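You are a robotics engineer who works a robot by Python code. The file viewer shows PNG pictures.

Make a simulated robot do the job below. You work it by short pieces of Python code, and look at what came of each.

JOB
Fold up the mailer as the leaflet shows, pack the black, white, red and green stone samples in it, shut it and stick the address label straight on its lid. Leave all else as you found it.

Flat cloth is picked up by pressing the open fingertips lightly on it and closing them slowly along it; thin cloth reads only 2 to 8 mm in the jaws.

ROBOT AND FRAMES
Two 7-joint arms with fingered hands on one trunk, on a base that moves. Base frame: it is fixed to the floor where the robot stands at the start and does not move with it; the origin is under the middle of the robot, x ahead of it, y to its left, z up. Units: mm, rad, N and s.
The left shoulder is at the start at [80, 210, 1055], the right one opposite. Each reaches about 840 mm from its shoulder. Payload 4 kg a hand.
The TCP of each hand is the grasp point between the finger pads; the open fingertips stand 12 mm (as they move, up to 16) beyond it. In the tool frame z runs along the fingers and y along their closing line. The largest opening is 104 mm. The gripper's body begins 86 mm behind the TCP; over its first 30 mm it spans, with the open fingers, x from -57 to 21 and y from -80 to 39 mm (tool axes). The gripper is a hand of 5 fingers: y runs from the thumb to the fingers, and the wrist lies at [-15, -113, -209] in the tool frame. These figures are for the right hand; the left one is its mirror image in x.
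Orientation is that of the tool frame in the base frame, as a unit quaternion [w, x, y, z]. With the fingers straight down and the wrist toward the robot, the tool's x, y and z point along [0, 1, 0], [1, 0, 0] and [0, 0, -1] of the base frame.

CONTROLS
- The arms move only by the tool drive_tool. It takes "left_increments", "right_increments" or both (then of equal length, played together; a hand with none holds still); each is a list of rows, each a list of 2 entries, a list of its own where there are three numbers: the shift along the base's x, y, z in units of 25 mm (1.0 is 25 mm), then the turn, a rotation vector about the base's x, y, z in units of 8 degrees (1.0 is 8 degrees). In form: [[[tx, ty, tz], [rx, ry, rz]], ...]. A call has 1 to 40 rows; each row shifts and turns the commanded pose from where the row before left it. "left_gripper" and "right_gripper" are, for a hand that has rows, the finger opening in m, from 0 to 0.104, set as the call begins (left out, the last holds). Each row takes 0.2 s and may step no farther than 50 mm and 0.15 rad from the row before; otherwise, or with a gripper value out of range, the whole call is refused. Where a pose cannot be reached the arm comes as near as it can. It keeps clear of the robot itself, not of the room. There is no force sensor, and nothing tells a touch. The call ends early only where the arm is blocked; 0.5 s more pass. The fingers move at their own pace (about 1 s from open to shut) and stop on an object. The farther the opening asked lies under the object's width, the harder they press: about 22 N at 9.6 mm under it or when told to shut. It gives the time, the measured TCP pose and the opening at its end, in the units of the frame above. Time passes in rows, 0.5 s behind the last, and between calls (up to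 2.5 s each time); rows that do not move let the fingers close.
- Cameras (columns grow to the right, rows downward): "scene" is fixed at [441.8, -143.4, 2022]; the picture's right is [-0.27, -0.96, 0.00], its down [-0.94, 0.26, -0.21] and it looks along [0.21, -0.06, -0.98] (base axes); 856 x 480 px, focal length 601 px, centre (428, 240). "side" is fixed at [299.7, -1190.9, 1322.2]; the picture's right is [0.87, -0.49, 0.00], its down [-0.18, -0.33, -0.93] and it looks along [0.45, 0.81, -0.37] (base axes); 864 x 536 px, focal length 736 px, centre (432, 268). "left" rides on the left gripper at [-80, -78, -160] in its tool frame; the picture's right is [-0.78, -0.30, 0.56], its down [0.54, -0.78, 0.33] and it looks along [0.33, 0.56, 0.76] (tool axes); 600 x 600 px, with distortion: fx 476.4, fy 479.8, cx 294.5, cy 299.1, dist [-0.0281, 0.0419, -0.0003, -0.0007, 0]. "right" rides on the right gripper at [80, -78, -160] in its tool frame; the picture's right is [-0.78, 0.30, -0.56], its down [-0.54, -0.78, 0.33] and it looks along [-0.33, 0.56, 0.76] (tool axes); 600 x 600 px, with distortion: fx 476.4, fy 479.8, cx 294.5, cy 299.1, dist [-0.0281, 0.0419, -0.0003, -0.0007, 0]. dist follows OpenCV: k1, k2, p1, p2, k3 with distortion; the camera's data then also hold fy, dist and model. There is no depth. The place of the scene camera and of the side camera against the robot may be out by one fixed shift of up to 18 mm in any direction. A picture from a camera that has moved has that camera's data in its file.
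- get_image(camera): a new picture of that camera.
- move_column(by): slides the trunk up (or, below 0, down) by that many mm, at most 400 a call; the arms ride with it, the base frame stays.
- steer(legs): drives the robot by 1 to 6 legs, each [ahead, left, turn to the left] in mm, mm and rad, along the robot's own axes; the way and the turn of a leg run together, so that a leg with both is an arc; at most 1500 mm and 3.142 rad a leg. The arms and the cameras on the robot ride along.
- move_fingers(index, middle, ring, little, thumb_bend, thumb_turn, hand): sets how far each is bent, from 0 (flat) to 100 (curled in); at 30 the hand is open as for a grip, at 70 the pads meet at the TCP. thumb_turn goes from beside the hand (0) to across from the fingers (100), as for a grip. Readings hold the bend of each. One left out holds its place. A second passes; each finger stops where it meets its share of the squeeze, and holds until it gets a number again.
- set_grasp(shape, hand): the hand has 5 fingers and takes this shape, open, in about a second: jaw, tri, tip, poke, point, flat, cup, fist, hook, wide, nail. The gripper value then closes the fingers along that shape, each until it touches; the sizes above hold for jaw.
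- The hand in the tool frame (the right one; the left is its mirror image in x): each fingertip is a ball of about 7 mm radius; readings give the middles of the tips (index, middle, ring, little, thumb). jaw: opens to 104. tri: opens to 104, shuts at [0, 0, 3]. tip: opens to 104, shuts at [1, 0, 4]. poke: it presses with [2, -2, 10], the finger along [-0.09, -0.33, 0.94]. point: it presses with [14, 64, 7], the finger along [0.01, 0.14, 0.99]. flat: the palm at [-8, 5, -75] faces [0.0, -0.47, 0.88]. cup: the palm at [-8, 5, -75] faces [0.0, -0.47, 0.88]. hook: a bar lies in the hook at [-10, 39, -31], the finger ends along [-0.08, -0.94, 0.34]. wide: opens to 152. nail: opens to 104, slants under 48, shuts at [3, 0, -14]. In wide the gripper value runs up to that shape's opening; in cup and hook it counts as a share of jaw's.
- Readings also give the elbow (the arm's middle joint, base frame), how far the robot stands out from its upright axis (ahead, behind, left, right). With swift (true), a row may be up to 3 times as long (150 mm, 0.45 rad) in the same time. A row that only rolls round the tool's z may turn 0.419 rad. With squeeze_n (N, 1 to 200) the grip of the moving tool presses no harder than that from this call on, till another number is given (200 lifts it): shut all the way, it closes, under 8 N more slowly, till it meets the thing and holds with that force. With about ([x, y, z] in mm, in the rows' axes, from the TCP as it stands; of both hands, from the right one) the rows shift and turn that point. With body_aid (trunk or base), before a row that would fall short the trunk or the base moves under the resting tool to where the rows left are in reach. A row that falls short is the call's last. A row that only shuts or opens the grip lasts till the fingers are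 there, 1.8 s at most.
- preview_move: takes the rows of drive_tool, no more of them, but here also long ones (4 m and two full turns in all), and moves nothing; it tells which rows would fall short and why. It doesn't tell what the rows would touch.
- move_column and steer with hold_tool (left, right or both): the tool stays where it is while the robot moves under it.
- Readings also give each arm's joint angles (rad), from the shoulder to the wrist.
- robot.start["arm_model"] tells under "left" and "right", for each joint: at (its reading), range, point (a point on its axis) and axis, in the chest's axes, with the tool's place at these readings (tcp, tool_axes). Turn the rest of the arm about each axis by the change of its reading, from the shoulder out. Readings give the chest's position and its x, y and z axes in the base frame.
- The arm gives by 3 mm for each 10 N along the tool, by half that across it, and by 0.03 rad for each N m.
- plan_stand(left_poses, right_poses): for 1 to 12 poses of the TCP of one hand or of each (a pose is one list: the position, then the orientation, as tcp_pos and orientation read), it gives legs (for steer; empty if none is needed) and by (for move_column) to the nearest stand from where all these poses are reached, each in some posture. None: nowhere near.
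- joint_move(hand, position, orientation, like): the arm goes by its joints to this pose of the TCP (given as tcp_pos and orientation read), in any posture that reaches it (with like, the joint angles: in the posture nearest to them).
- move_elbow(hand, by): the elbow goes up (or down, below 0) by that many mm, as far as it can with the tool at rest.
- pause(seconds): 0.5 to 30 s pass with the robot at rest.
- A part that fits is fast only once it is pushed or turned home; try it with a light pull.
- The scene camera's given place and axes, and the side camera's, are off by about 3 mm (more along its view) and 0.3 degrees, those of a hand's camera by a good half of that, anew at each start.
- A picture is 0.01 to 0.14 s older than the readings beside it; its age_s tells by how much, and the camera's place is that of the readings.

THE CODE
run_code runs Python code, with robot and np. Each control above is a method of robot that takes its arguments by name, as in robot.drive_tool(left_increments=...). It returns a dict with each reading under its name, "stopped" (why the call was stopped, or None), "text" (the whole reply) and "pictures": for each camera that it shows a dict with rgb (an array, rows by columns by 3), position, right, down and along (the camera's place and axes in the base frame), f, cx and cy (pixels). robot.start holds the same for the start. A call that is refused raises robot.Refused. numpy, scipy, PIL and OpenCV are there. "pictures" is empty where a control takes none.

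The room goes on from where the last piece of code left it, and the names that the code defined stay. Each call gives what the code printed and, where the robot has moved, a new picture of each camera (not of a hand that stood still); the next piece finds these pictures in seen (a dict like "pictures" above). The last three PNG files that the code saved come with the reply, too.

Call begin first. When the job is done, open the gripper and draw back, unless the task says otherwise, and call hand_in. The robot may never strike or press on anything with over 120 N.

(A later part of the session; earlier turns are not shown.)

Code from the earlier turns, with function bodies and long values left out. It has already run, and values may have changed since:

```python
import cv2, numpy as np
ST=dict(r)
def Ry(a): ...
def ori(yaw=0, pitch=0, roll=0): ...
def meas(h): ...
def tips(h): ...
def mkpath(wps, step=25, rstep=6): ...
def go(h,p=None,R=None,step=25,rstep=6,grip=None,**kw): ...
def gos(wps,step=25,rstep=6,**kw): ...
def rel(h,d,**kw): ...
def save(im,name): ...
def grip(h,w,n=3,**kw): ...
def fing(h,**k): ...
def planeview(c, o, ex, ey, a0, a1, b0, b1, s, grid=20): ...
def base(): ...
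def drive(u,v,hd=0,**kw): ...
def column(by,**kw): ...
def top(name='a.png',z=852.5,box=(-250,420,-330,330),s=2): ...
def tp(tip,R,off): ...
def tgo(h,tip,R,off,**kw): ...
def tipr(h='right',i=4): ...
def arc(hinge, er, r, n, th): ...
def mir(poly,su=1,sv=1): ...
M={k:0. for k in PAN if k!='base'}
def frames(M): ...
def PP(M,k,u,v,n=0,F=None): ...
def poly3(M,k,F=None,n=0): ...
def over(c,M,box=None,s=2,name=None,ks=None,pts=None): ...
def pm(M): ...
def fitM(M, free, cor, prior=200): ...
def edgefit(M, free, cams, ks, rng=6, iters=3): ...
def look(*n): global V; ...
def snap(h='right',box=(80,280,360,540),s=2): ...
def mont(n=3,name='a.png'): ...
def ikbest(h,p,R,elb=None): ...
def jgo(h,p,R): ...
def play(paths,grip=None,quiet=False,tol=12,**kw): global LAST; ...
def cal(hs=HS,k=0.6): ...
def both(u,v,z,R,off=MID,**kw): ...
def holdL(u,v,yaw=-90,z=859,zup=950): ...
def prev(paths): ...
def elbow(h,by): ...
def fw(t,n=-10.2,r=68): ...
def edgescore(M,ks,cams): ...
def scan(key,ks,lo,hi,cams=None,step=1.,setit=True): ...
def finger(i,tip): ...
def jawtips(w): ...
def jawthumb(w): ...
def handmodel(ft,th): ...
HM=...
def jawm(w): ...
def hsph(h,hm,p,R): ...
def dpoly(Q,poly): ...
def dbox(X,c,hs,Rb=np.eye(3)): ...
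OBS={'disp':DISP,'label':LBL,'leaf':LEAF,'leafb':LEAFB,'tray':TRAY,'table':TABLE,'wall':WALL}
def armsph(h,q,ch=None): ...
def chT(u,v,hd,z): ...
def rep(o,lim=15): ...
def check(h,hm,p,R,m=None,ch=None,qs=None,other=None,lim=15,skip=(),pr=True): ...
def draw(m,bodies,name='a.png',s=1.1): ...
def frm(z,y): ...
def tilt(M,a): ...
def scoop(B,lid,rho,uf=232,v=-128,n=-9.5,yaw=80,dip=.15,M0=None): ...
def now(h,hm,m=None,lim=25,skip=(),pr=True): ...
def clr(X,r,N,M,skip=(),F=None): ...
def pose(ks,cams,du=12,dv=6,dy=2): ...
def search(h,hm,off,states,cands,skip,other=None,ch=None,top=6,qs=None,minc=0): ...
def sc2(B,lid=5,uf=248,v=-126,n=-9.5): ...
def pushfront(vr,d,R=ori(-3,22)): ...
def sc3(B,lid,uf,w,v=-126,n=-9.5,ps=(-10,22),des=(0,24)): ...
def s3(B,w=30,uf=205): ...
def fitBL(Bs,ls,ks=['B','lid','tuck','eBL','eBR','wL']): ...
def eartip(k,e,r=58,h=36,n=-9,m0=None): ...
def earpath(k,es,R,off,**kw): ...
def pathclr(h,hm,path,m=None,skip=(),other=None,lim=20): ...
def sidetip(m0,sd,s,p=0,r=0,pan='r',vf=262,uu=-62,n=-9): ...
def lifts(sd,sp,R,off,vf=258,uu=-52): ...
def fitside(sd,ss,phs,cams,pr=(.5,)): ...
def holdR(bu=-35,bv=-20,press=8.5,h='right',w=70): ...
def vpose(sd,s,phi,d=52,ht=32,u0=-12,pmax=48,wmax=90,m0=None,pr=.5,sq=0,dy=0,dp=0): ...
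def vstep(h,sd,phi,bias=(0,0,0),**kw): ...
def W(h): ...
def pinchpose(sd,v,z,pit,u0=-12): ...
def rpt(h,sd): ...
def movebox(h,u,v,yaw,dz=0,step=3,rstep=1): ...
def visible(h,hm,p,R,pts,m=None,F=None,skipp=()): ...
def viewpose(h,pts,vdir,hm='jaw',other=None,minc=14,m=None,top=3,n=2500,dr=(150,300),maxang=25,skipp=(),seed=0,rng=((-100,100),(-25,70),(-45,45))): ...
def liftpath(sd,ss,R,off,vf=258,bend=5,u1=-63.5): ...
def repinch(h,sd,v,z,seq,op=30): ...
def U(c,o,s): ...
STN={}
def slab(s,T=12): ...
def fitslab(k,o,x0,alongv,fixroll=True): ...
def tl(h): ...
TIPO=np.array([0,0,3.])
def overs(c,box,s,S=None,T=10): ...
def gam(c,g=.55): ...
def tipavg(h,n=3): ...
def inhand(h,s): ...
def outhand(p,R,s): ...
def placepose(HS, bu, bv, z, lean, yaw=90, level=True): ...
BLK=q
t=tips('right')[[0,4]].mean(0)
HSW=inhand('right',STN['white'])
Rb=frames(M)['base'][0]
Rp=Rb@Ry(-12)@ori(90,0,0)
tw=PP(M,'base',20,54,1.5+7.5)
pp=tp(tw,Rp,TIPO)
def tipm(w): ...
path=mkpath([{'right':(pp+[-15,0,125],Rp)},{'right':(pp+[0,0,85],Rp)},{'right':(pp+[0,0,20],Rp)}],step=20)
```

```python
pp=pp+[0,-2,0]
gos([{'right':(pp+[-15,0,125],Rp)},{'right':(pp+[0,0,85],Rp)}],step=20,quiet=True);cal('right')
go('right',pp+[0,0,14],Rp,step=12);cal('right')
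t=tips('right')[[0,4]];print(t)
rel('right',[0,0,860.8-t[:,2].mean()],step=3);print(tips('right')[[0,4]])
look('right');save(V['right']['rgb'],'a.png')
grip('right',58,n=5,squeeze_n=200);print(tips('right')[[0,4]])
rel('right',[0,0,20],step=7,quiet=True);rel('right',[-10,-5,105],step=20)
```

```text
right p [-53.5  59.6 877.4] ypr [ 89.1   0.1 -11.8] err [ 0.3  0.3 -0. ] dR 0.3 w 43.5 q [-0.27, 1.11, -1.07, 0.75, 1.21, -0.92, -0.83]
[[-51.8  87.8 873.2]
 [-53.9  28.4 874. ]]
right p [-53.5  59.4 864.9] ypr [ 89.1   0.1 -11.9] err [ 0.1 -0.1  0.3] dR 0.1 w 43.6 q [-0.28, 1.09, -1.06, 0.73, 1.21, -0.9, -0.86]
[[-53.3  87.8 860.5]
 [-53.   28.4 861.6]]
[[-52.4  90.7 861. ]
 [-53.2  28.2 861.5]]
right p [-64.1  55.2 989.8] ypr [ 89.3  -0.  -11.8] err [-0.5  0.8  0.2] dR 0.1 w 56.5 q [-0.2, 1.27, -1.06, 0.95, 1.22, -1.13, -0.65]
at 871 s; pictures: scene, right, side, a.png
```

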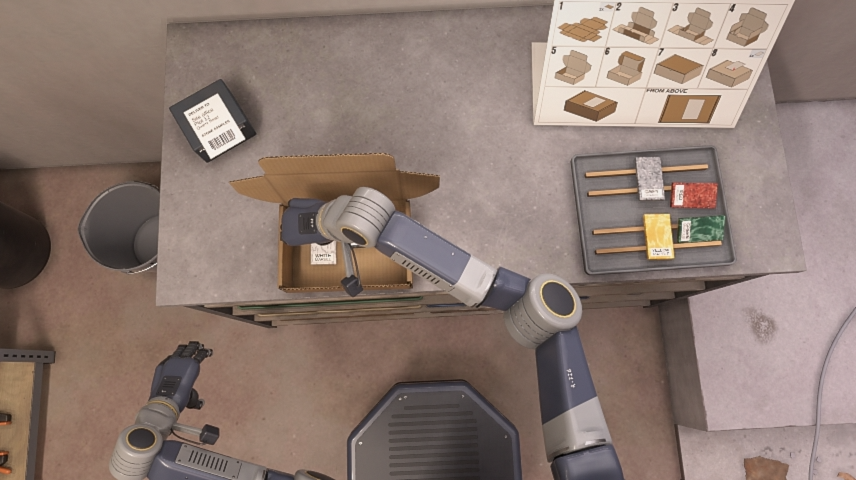

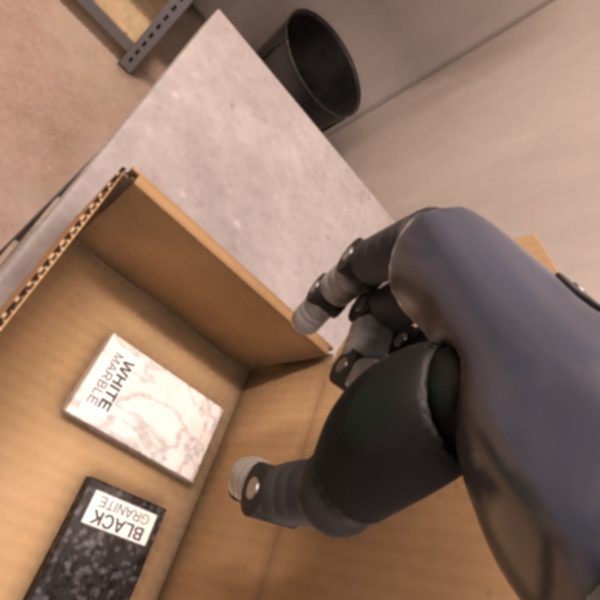

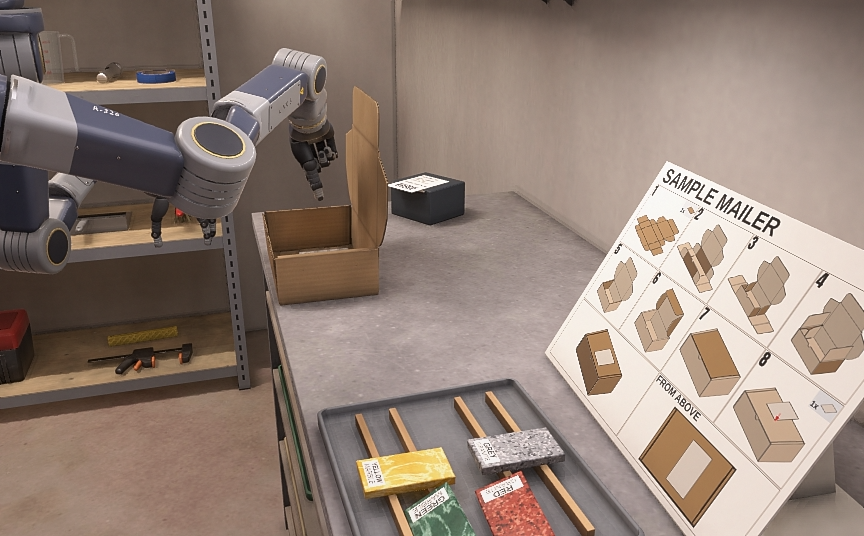

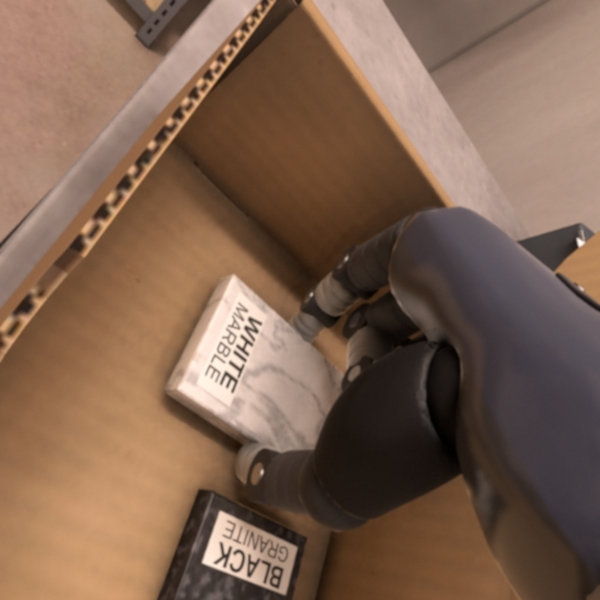

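```python
def slabobs(k,T=9):
    s=STN[k];a,b=(25,44.5) if s['alongv'] else (44.5,24)
    return (s['c']+s['R']@[0,0,-T/2],np.array([a,b,T/2]),s['R'])
TRAY0=OBS.pop('tray') if 'tray' in OBS else TRAY0
def settray(ks):
    for k in list(OBS):
        if k.startswith('s_') or k.startswith('tr'): del OBS[k]
    for k in ks: OBS['s_'+k]=slabobs(k)
    I=np.eye(3)
    OBS['trfloor']=(np.array([-20,-602,853.]),np.array([120,147,4.]),I)
    OBS['trR']=(np.array([-20,-753,861.]),np.array([120,5,11.]),I);OBS['trL']=(np.array([-20,-451,861.]),np.array([120,5,11.]),I)
    OBS['trF']=(np.array([-143,-602,861.]),np.array([5,150,11.]),I);OBS['trB']=(np.array([102,-602,861.]),np.array([5,150,11.]),I)
    for i,u in enumerate((-100,-60,20,60)): OBS['trrail%d'%i]=(np.array([u,-604,864.]),np.array([4.5,126,8.]),I)
settray(['yellow','grey','red','green'])
g=STN['green']
for d in (10,14,17):
  tg=g['c']+g['R']@[d,0,-5.5];print(d,tg)
  for lean in (30,42):
    Rg=Ry(-lean)@ori(90,0,0)
    check('right',tipm(96),tp(tg,Rg,TIPO),Rg,ch=chT(-563,-480,0,1222),lim=14)
go('right',[-150,-110,1010],Ry(-30)@ori(90,0,0),grip=98)
```

```text
10 [ -56.5 -692.2  879.2]
right [ -58. -692.  882.] ik 0 [1.1, 0.6, -1.2, 1.6, 1.2, -1.3, -1.6] s_yellow/f0d:-1 trR/td:-0 trrail1/f0d:-0 s_green/td:0
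right [ -58. -692.  881.] ik 0 [1.3, 0.5, -1.3, 1.7, 1.2, -1.2, -1.8] s_yellow/f0d:-1 trR/td:-1 trrail1/f0d:-0 s_green/td:0
14 [ -53.  -692.2  881.1]
right [ -54. -692.  884.] ik 0 [1.1, 0.6, -1.1, 1.6, 1.2, -1.3, -1.6] s_yellow/f0d:-0 s_green/td:0 trR/td:2 trrail1/f0d:2
right [ -55. -692.  883.] ik 0 [1.3, 0.5, -1.3, 1.7, 1.2, -1.2, -1.8] s_yellow/f0d:-0 s_green/td:0 trR/td:1 trrail1/f0d:2
17 [ -50.4 -692.2  882.6]
right [ -52. -692.  885.] ik 0 [1.1, 0.6, -1.1, 1.6, 1.2, -1.3, -1.6] s_yellow/f0d:-0 s_green/td:0 trR/td:3 trrail1/f0d:4
right [ -52. -692.  885.] ik 0 [1.3, 0.5, -1.3, 1.7, 1.2, -1.2, -1.8] s_yellow/f0d:-0 s_green/td:0 trR/td:3 trrail1/f0d:4
right p [-150.  -111.7 1011.4] ypr [ 89.7   0.1 -30.1] err [ 0.  -1.7  1.4] dR 0.3 w 91.2 q [0.48, 1.02, -1.27, 1.95, 0.9, -1.23, -0.48]
at 873 s; pictures: scene, right, side
```

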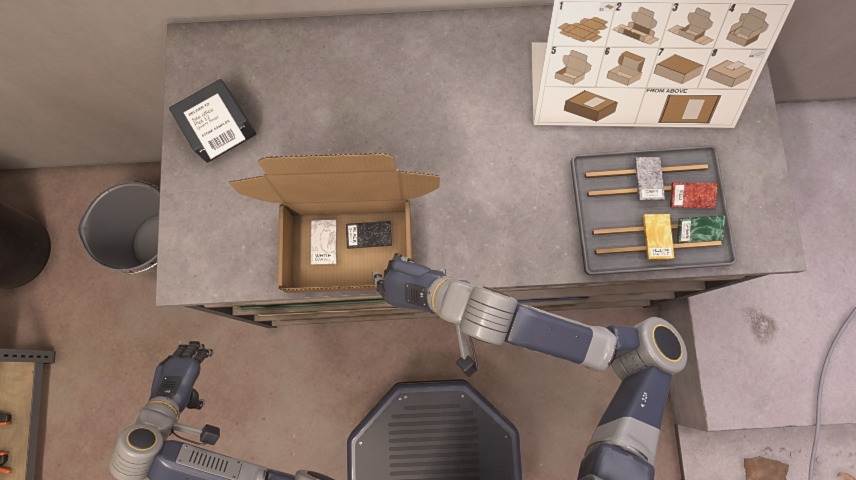

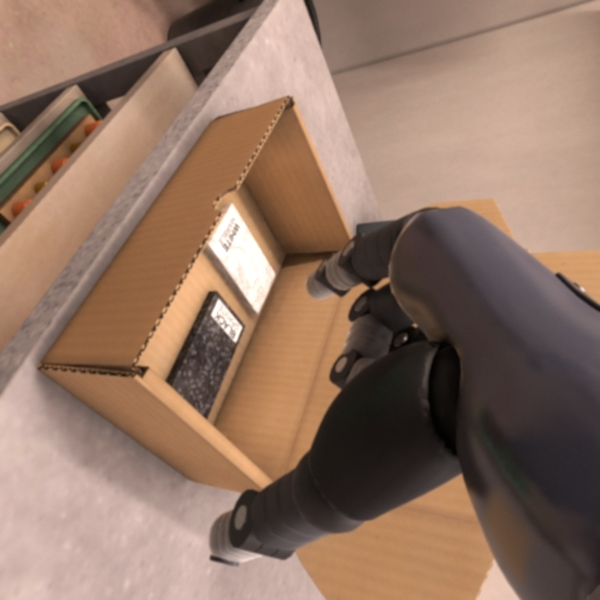

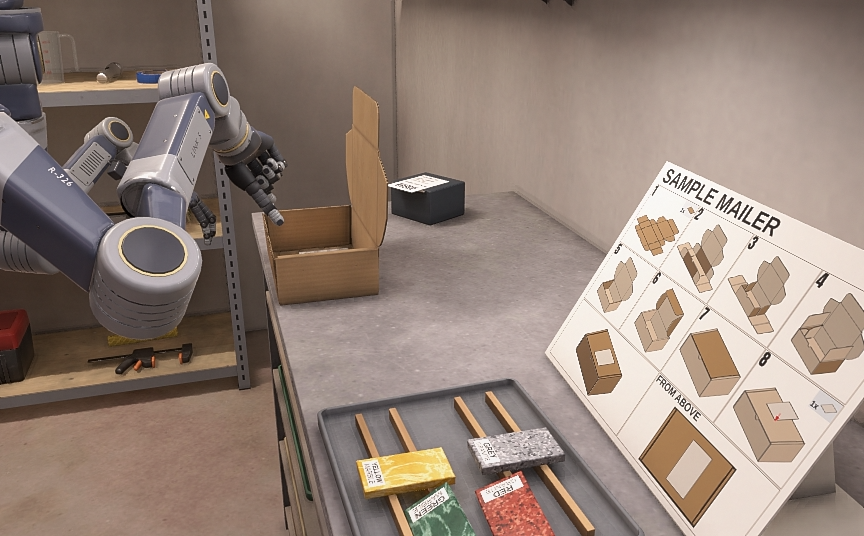

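```python
print([j['range'] for j in robot.start['arm_model']['right']['joints']] if 'joints' in robot.start['arm_model']['right'] else robot.start['arm_model']['right'].keys())
grip('right',104,n=3);t=tips('right');print(ST['right_grip_width'],np.linalg.norm(t[0]-t[4]))
Rg=Ry(-40)@ori(90,0,0);tg=g['c']+g['R']@[15,0,-5.5]
for v in (-480,-530): check('right',tipm(96),tp(tg,Rg,TIPO),Rg,ch=chT(-575,v,0,1222),lim=8)
drive(-575,-530)
tgo('right',tg+[-20,0,90],Rg,TIPO,quiet=True);cal('right')
tgo('right',tg+[0,0,28],Rg,TIPO);print(tips('right')[[0,4]])
look('right','scene','side')
save(overs(V['right'],(0,150,450,600),2,{k:STN[k] for k in ('yellow','green','red','grey')},T=9),'a.png')
```

```text
dict_keys(['at', 'range', 'point', 'axis', 'slides', 'tcp', 'tool_axes'])
91.0 116.51343270198502
right [ -54. -692.  884.] ik 0 [1.2, 0.5, -1.2, 1.6, 1.2, -1.2, -1.8] s_yellow/f0d:-0 s_green/td:0 trR/td:2 trrail1/f0d:3
right [ -54. -692.  884.] ik 0 [1.2, 0.6, -1.4, 1.7, 1.1, -1.0, -1.6] s_yellow/f0d:-0 s_green/td:0 trR/td:2 trrail1/f0d:3
base (array([-569.7, -535.8]), np.float64(0.16329474322654872))
right p [ -55.8 -691.3  911.6] ypr [ 90.   -0.1 -39.9] err [-1.8  0.9 -0.3] dR 0.1 w 91.0 q [1.21, 0.76, -1.5, 1.78, 1.18, -0.94, -1.46]
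[[ -54.2 -634.   910.6]
 [ -56.  -750.5  910.9]]
at 889 s; pictures: scene, right, left, side, a.png
```

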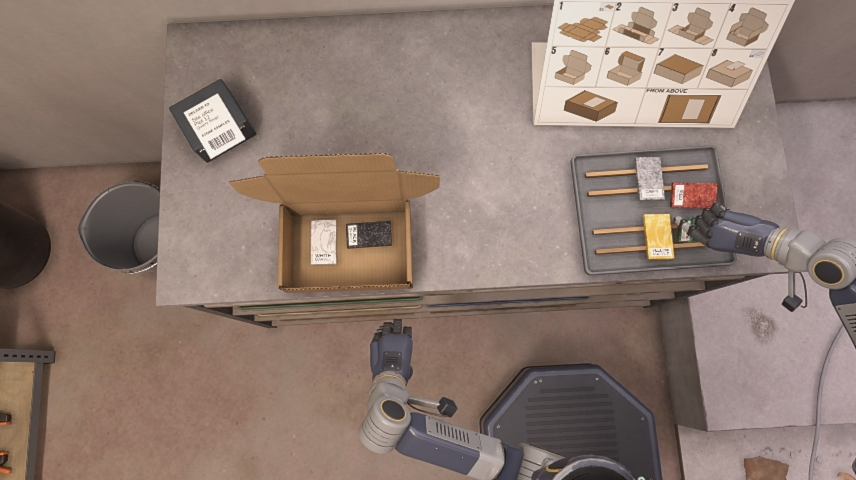

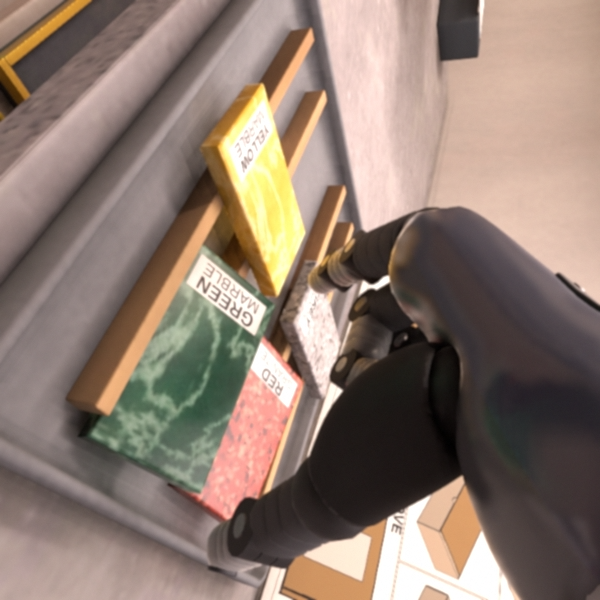

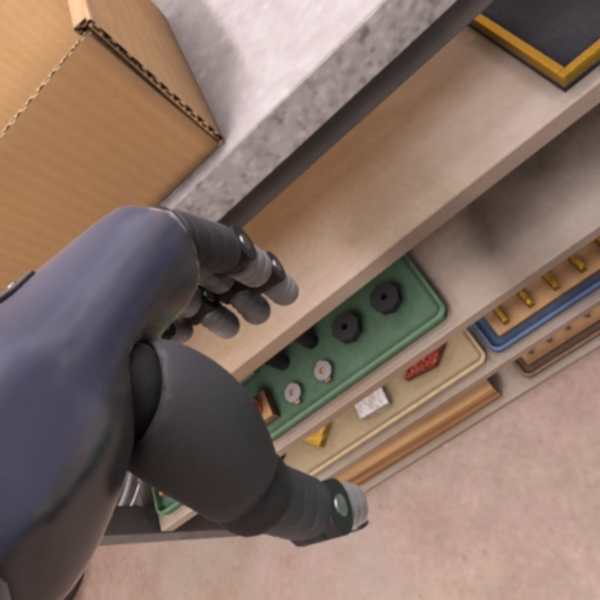

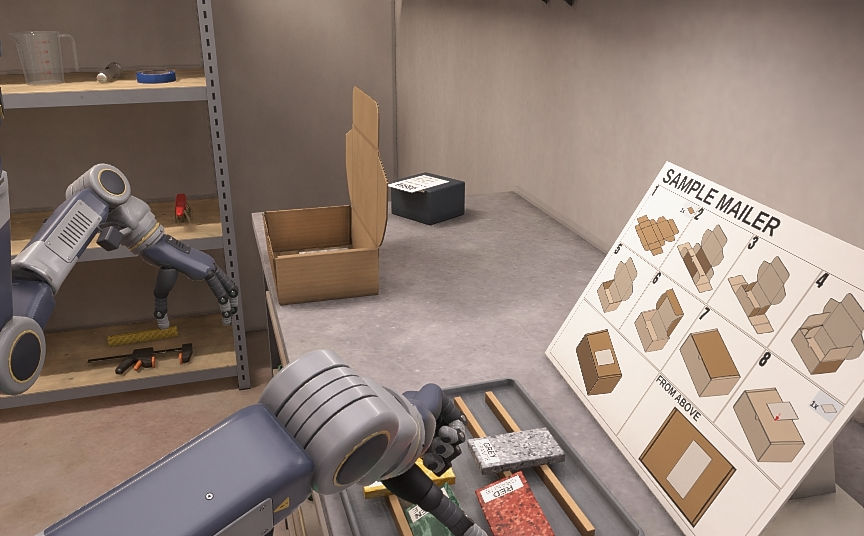

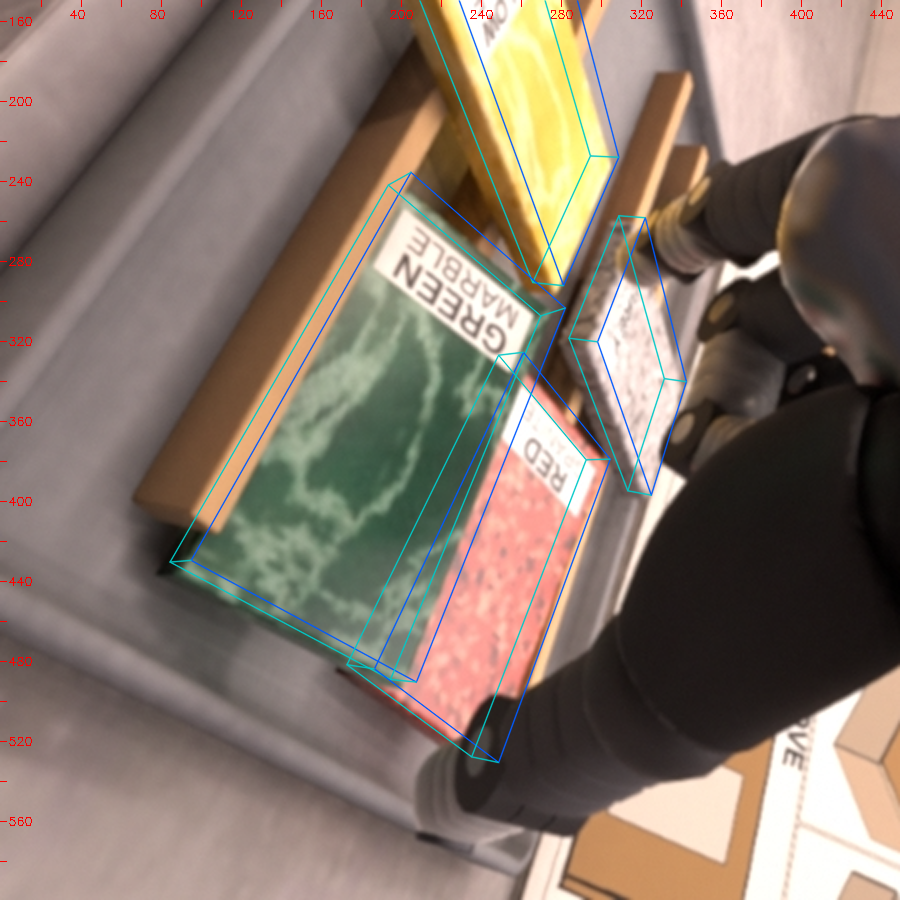

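```python
grip('right',94,n=4);t=tips('right')[[0,4]];print(t,np.linalg.norm(t[0]-t[1]))
tg2=tg+[0,-1.8,0];print(tg2)
cal('right');rel('right',tg2-t.mean(0)+[0,0,10],step=6,quiet=True);t=tips('right')[[0,4]];print(t)
look('right');save(over(V['right'],None,(150,200,400,600),2.2,pts=t),'a.png')
rel('right',tg2-t.mean(0),step=3);t=tips('right')[[0,4]];print(t)
look('right');save(over(V['right'],None,(150,200,400,600),2.2,pts=t),'b.png')
```

```text
[[ -53.1 -637.7  909.1]
 [ -54.6 -746.1  909.8]] 108.41130014901584
[ -52.1 -694.   881.6]
[[ -50.3 -640.8  890.5]
 [ -51.8 -749.2  891.2]]
right p [ -53.9 -694.   885.3] ypr [ 90.   -0.1 -39.9] err [ 0.5 -1.2  0.5] dR 0.1 w 93.7 q [1.24, 0.73, -1.55, 1.72, 1.19, -0.89, -1.53]
[[ -51.2 -640.2  882.5]
 [ -52.7 -748.6  883.2]]
at 895 s; pictures: scene, right, side, a.png, b.png
```

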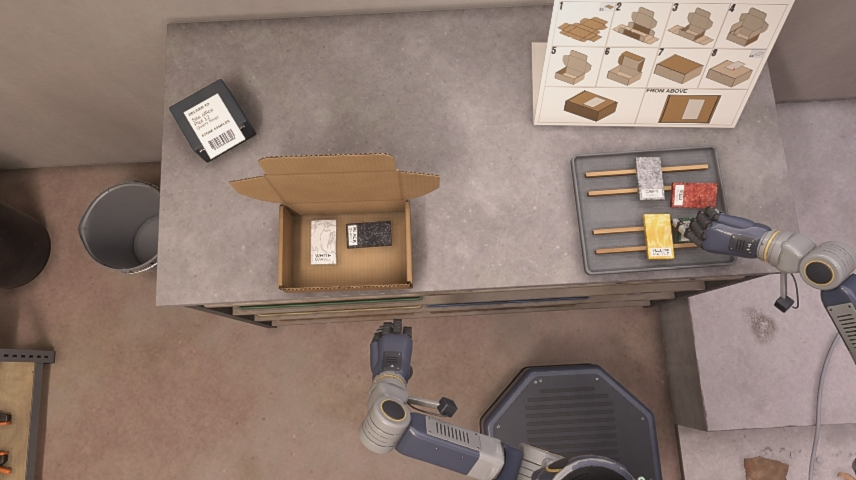

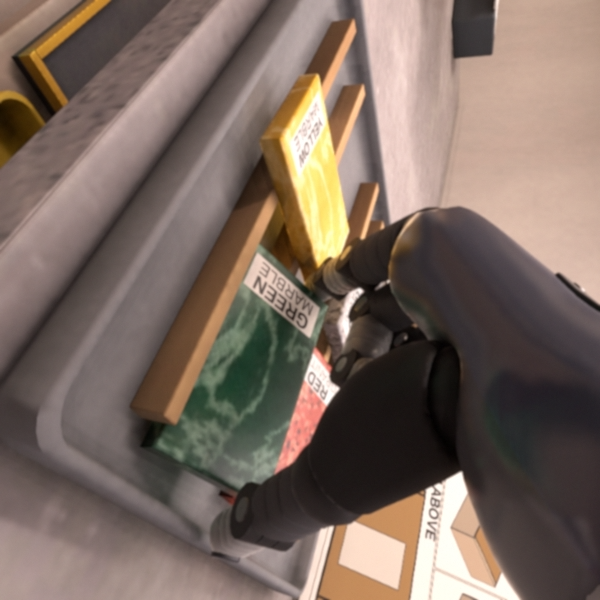

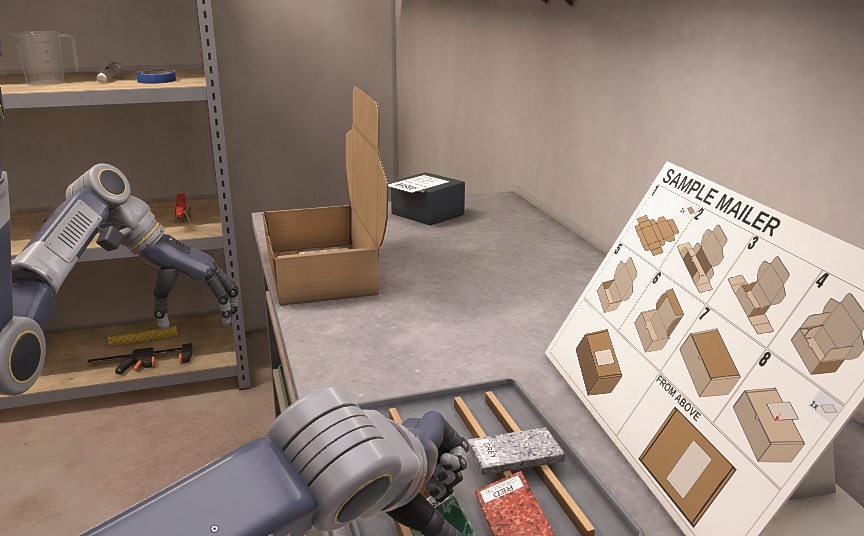

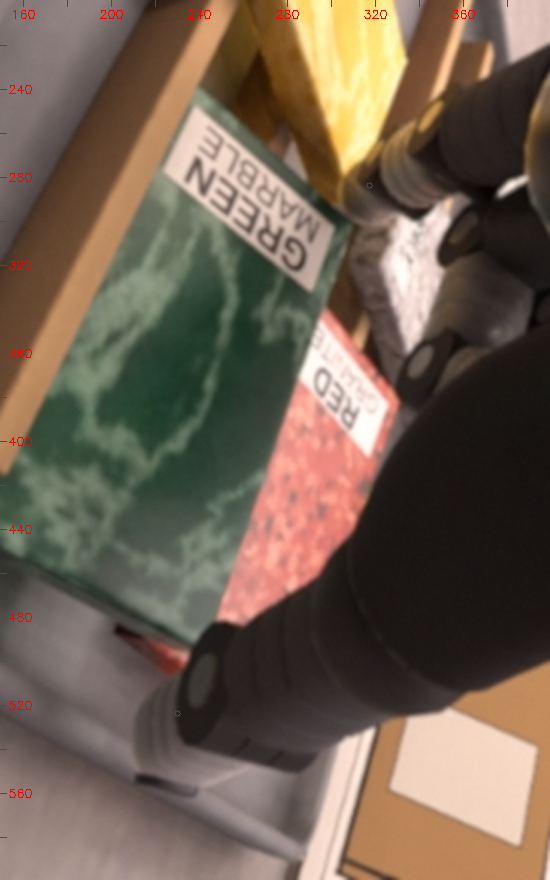

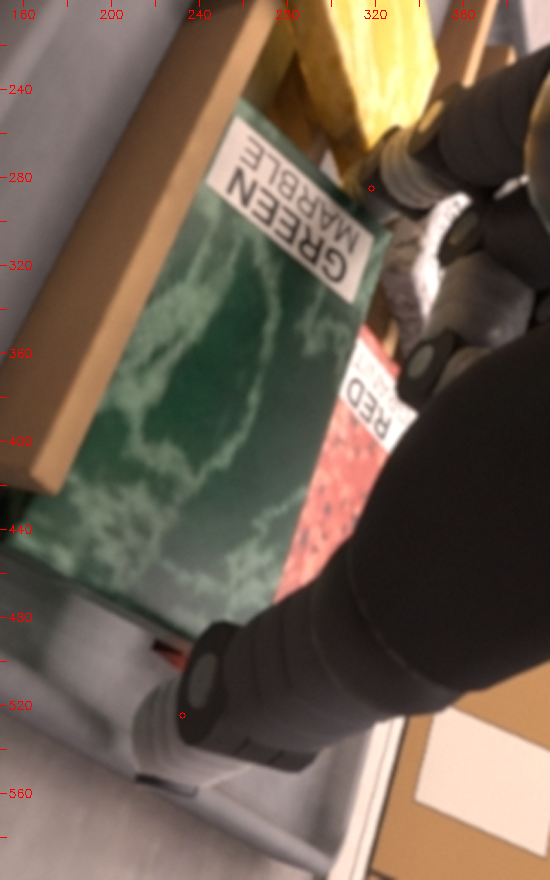

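```python
rel('right',[-0.5,0,-2.2],step=2);print(tips('right')[[0,4]])
grip('right',72,n=6,squeeze_n=16);print(ST['right_grip_width'],tips('right')[[0,4]])
STN['green']['c']=STN['green']['c']+[0,-1.8,0];HSG=inhand('right',STN['green'])
rel('right',[0,0,30],step=5);print(tips('right')[[0,4]])
look('right');save(overs(V['right'],(0,150,450,600),2,{'g':outhand(*meas('right'),HSG),'y':STN['yellow'],'r':STN['red']},T=9),'a.png')
```

```text
right p [ -53.7 -694.   881.5] ypr [ 90.   -0.2 -39.9] err [ 1.2 -1.1 -1.1] dR 0.2 w 93.7 q [1.24, 0.72, -1.55, 1.72, 1.19, -0.89, -1.54]
[[ -51.  -640.2  878.6]
 [ -52.5 -748.6  879.5]]
92.4 [[ -50.1 -644.6  878.5]
 [ -51.3 -744.6  879.8]]
right p [ -53.  -693.6  910. ] ypr [ 90.   -0.1 -39.9] err [ 2.  -0.7 -2.6] dR 0.1 w 92.4 q [1.21, 0.78, -1.49, 1.77, 1.2, -0.94, -1.46]
[[ -48.9 -644.6  906.1]
 [ -51.3 -744.7  906.1]]
at 899 s; pictures: scene, right, side, a.png
```

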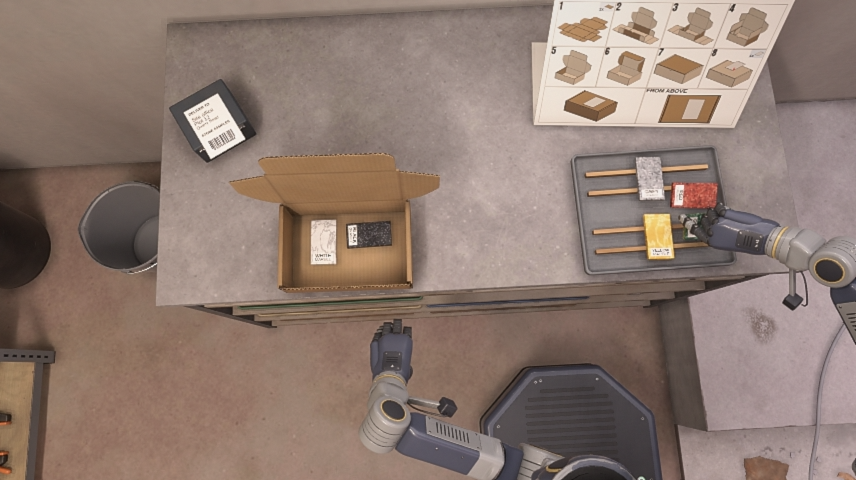

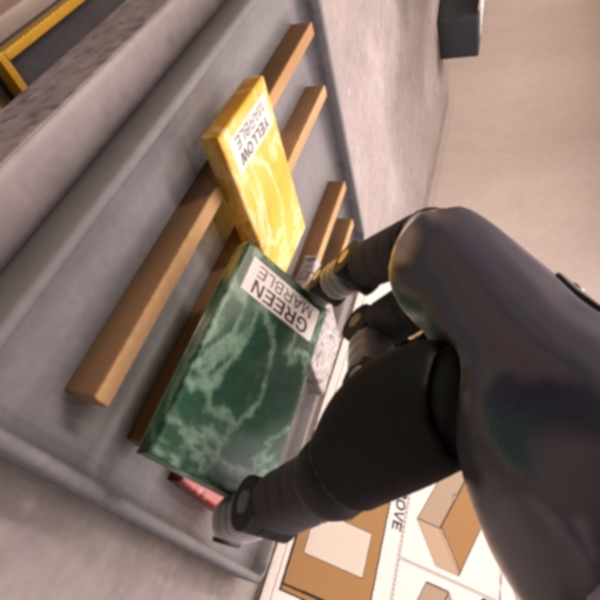

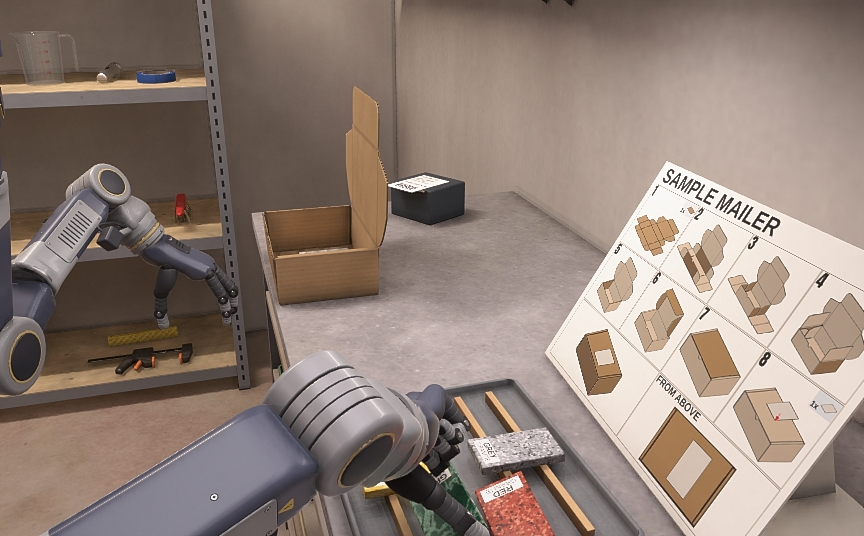

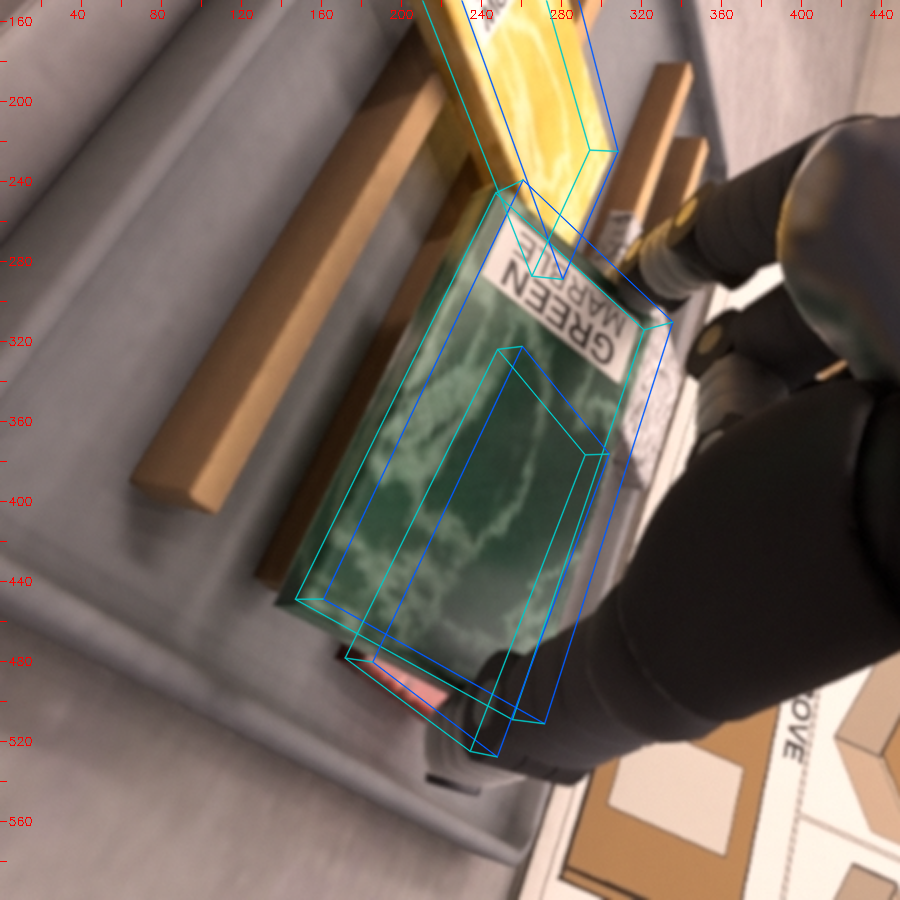

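```python
rel('right',[0,0,85],step=15,quiet=True)
drive(-600,-140)
Rb=frames(M)['base'][0];Rp=Rb@Ry(-16)@ori(90,0,0)
s0=outhand(np.zeros(3),Rp,HSG);print(s0['c'],np.degrees(np.arcsin(s0['R'][2,0])))
bc=BLK.mean(0);pp=np.array([bc[0]-7,bc[1]-1,863+9.5])-s0['c'];print(pp)
path=mkpath([{'right':(pp+[-30,0,125],Rp)},{'right':(pp+[-8,0,85],Rp)},{'right':(pp+[0,0,20],Rp)}],step=20)
pathclr('right',tipm(88),path['right'],lim=30)
check('right',tipm(100),pp,Rp,lim=25)
print(min(slab(outhand(p,R,HSG),10)[:,2].min() for p,R in path['right'][:12]))
```

```text
base (array([-599.3, -143.4]), np.float64(-0.5242546109304398))
[-14.   -0.3   2.5] 5.071852754842636
[-34.3 -33.8 870. ]
right 21 rows: lid/f3p@20:5 B/f3p@20:10 rR/td@18:15 pR/td@17:16 eBR/td@18:18 sR/td@20:22 base/td@20:27 table/td@20:30
right [-34. -34. 870.] ik 0 [-0.0, 1.0, -1.0, 1.0, 1.1, -1.0, -1.0] B/f3p:4 lid/f3p:6 base/td:7 rR/td:9 table/td:10 eBR/td:12 sR/td:15
972.4531696499578
at 904 s; pictures: scene, right, left, side
```

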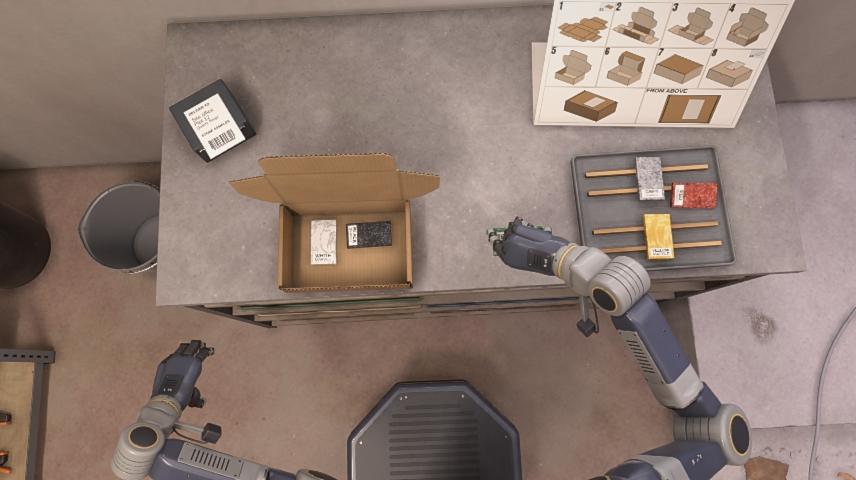

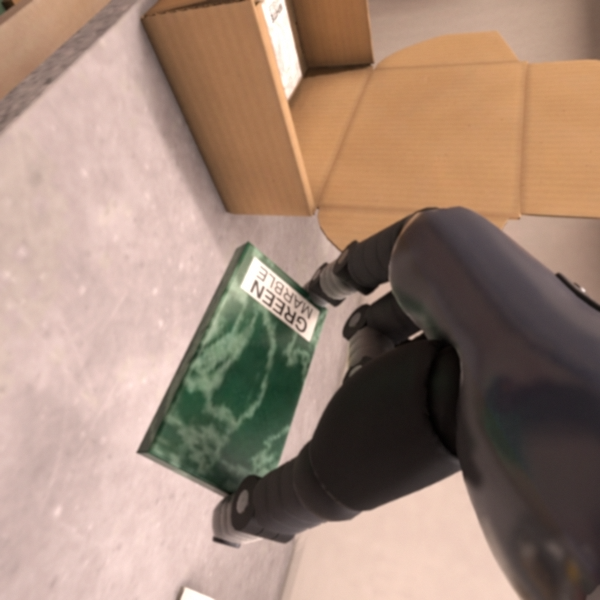

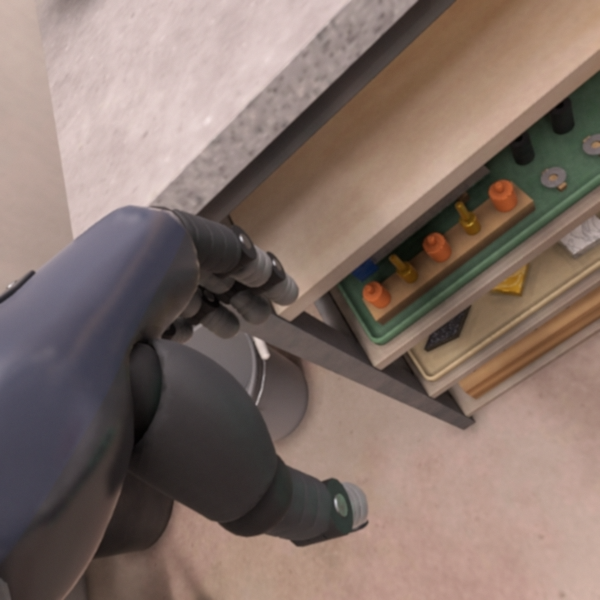

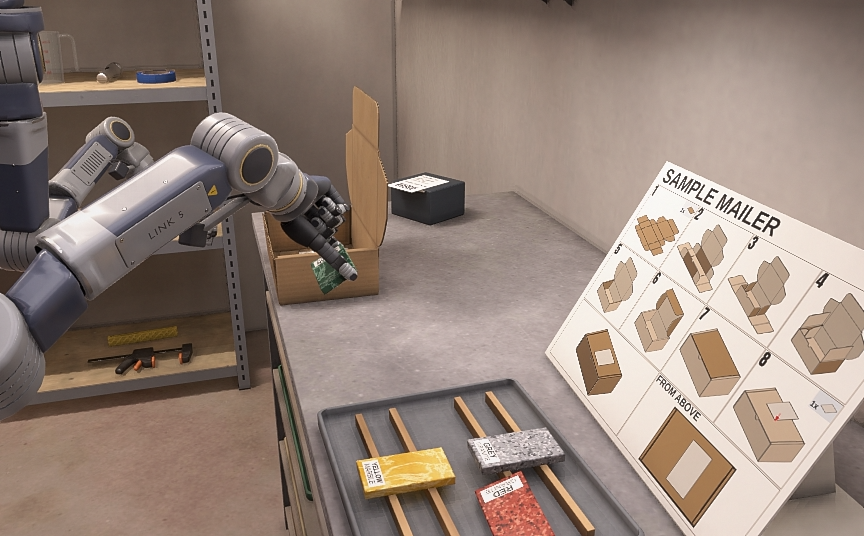

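```python
Rp=Rb@Ry(-19)@ori(90,0,0);s0=outhand(np.zeros(3),Rp,HSG)
pp=np.array([bc[0]-8,bc[1]-1,862+9.5])-s0['c'];print(pp)
gos([{'right':(pp+[-40,-120,125],Rp)},{'right':(pp+[-30,0,125],Rp)},{'right':(pp+[-10,0,85],Rp)}],step=18,rstep=4,quiet=True);cal('right')
go('right',pp+[-1,0,16],Rp,step=10);cal('right')
print(tips('right')[[0,4]]);now('right',tipm(88))
look('right');save(overs(V['right'],(0,150,450,600),2,{'g':outhand(*meas('right'),HSG)},T=9),'a.png')
```

```text
[-35.1 -33.8 869.7]
right p [-36.4 -32.7 885.7] ypr [ 89.3   0.1 -19. ] err [-0.2  1.1  0. ] dR 0.1 w 92.4 q [0.08, 1.07, -1.27, 1.09, 1.19, -0.88, -0.83]
[[-34.5  16.6 880.7]
 [-35.7 -83.9 882. ]]
right now: lid/f3p:10 B/f3p:12 rR/td:17 eBR/td:19 base/td:22 sR/td:23
at 910 s; pictures: scene, right, side, a.png
```

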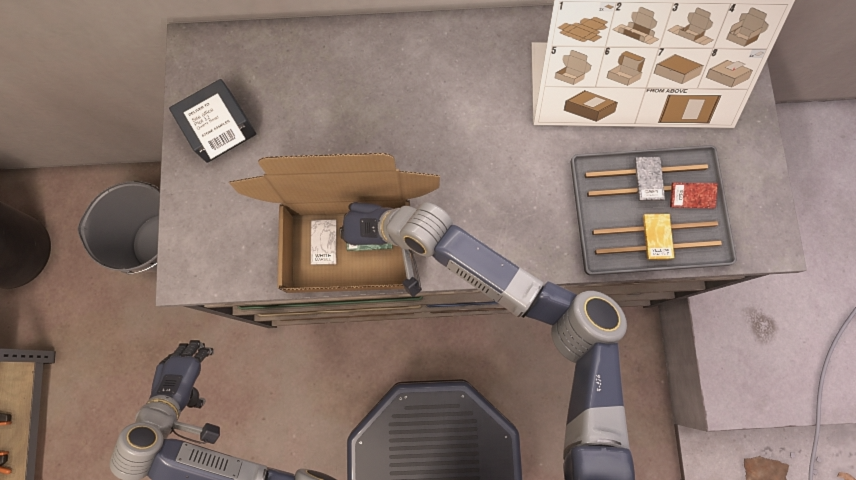

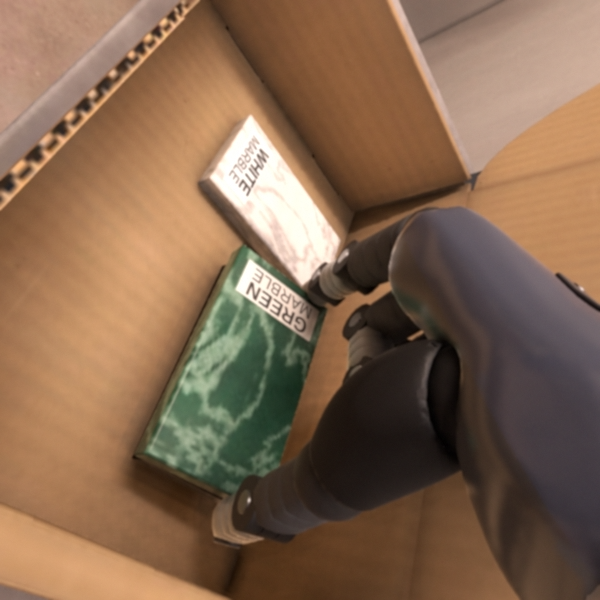

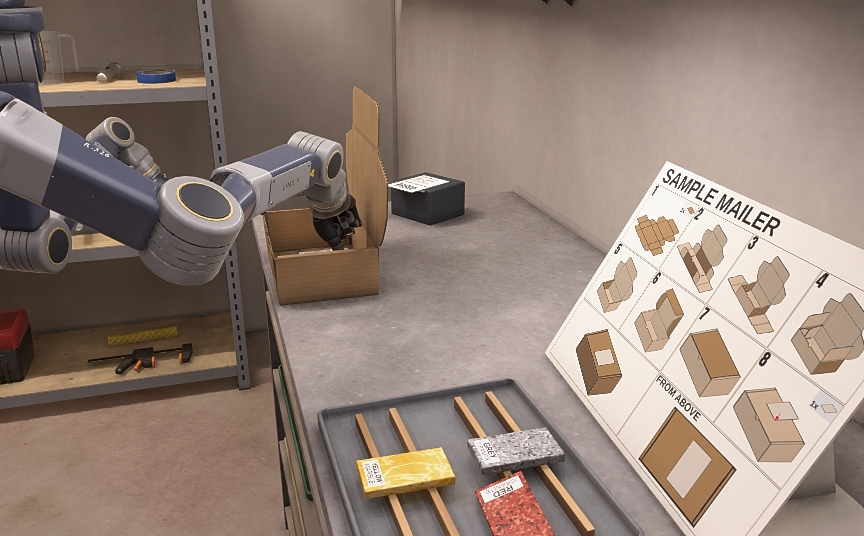

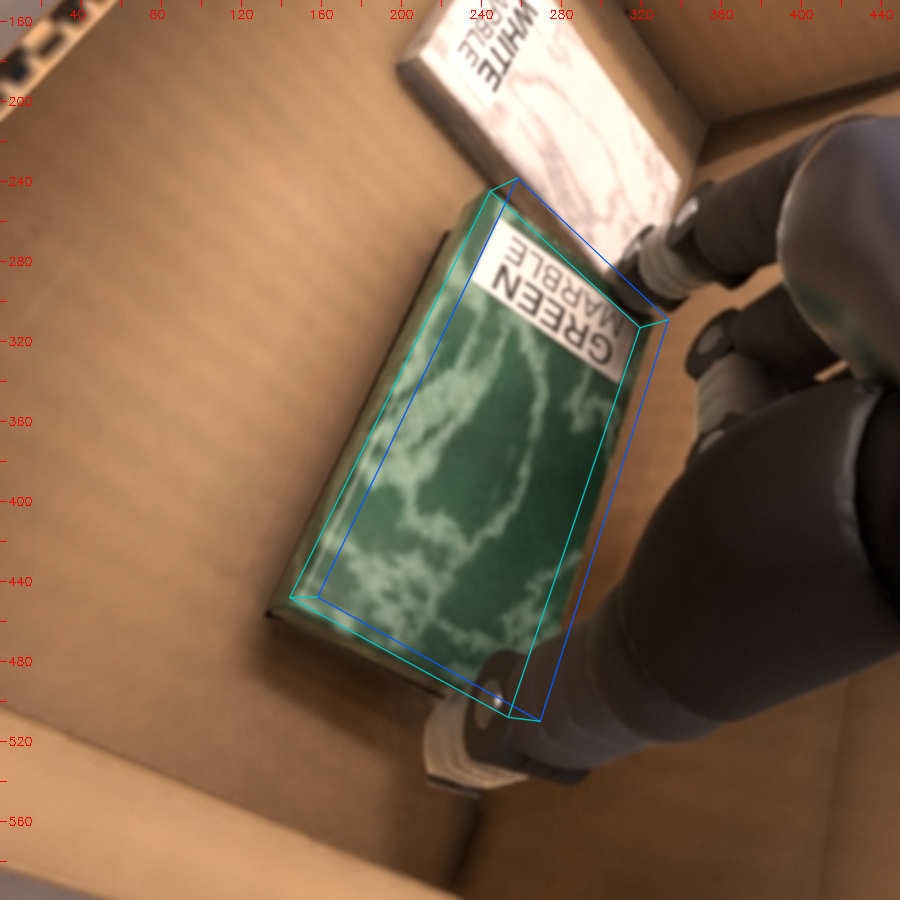

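```python
rel('right',[0,0,-14],step=3.5);print(tips('right')[[0,4]])
look('right');save(V['right']['rgb'],'a.png')
grip('right',97,n=6,squeeze_n=200);print(tips('right')[[0,4]])
rel('right',[0,0,20],step=7,quiet=True);rel('right',[-25,0,105],step=20)
```

```text
right p [-36.4 -32.8 873.9] ypr [ 89.3  -0.1 -18.8] err [-0.1  0.3  2.2] dR 0.2 w 92.5 q [0.07, 1.05, -1.27, 1.06, 1.19, -0.86, -0.85]
[[-33.9  16.2 868.8]
 [-36.5 -83.2 869.7]]
[[-33.8  18.2 869. ]
 [-36.5 -86.1 869.4]]
right p [-61.3 -32.2 999.7] ypr [ 89.3   0.1 -19.1] err [0.  0.9 3. ] dR 0.1 w 94.7 q [0.13, 1.25, -1.22, 1.31, 1.22, -1.09, -0.61]
at 916 s; pictures: scene, right, side, a.png
```

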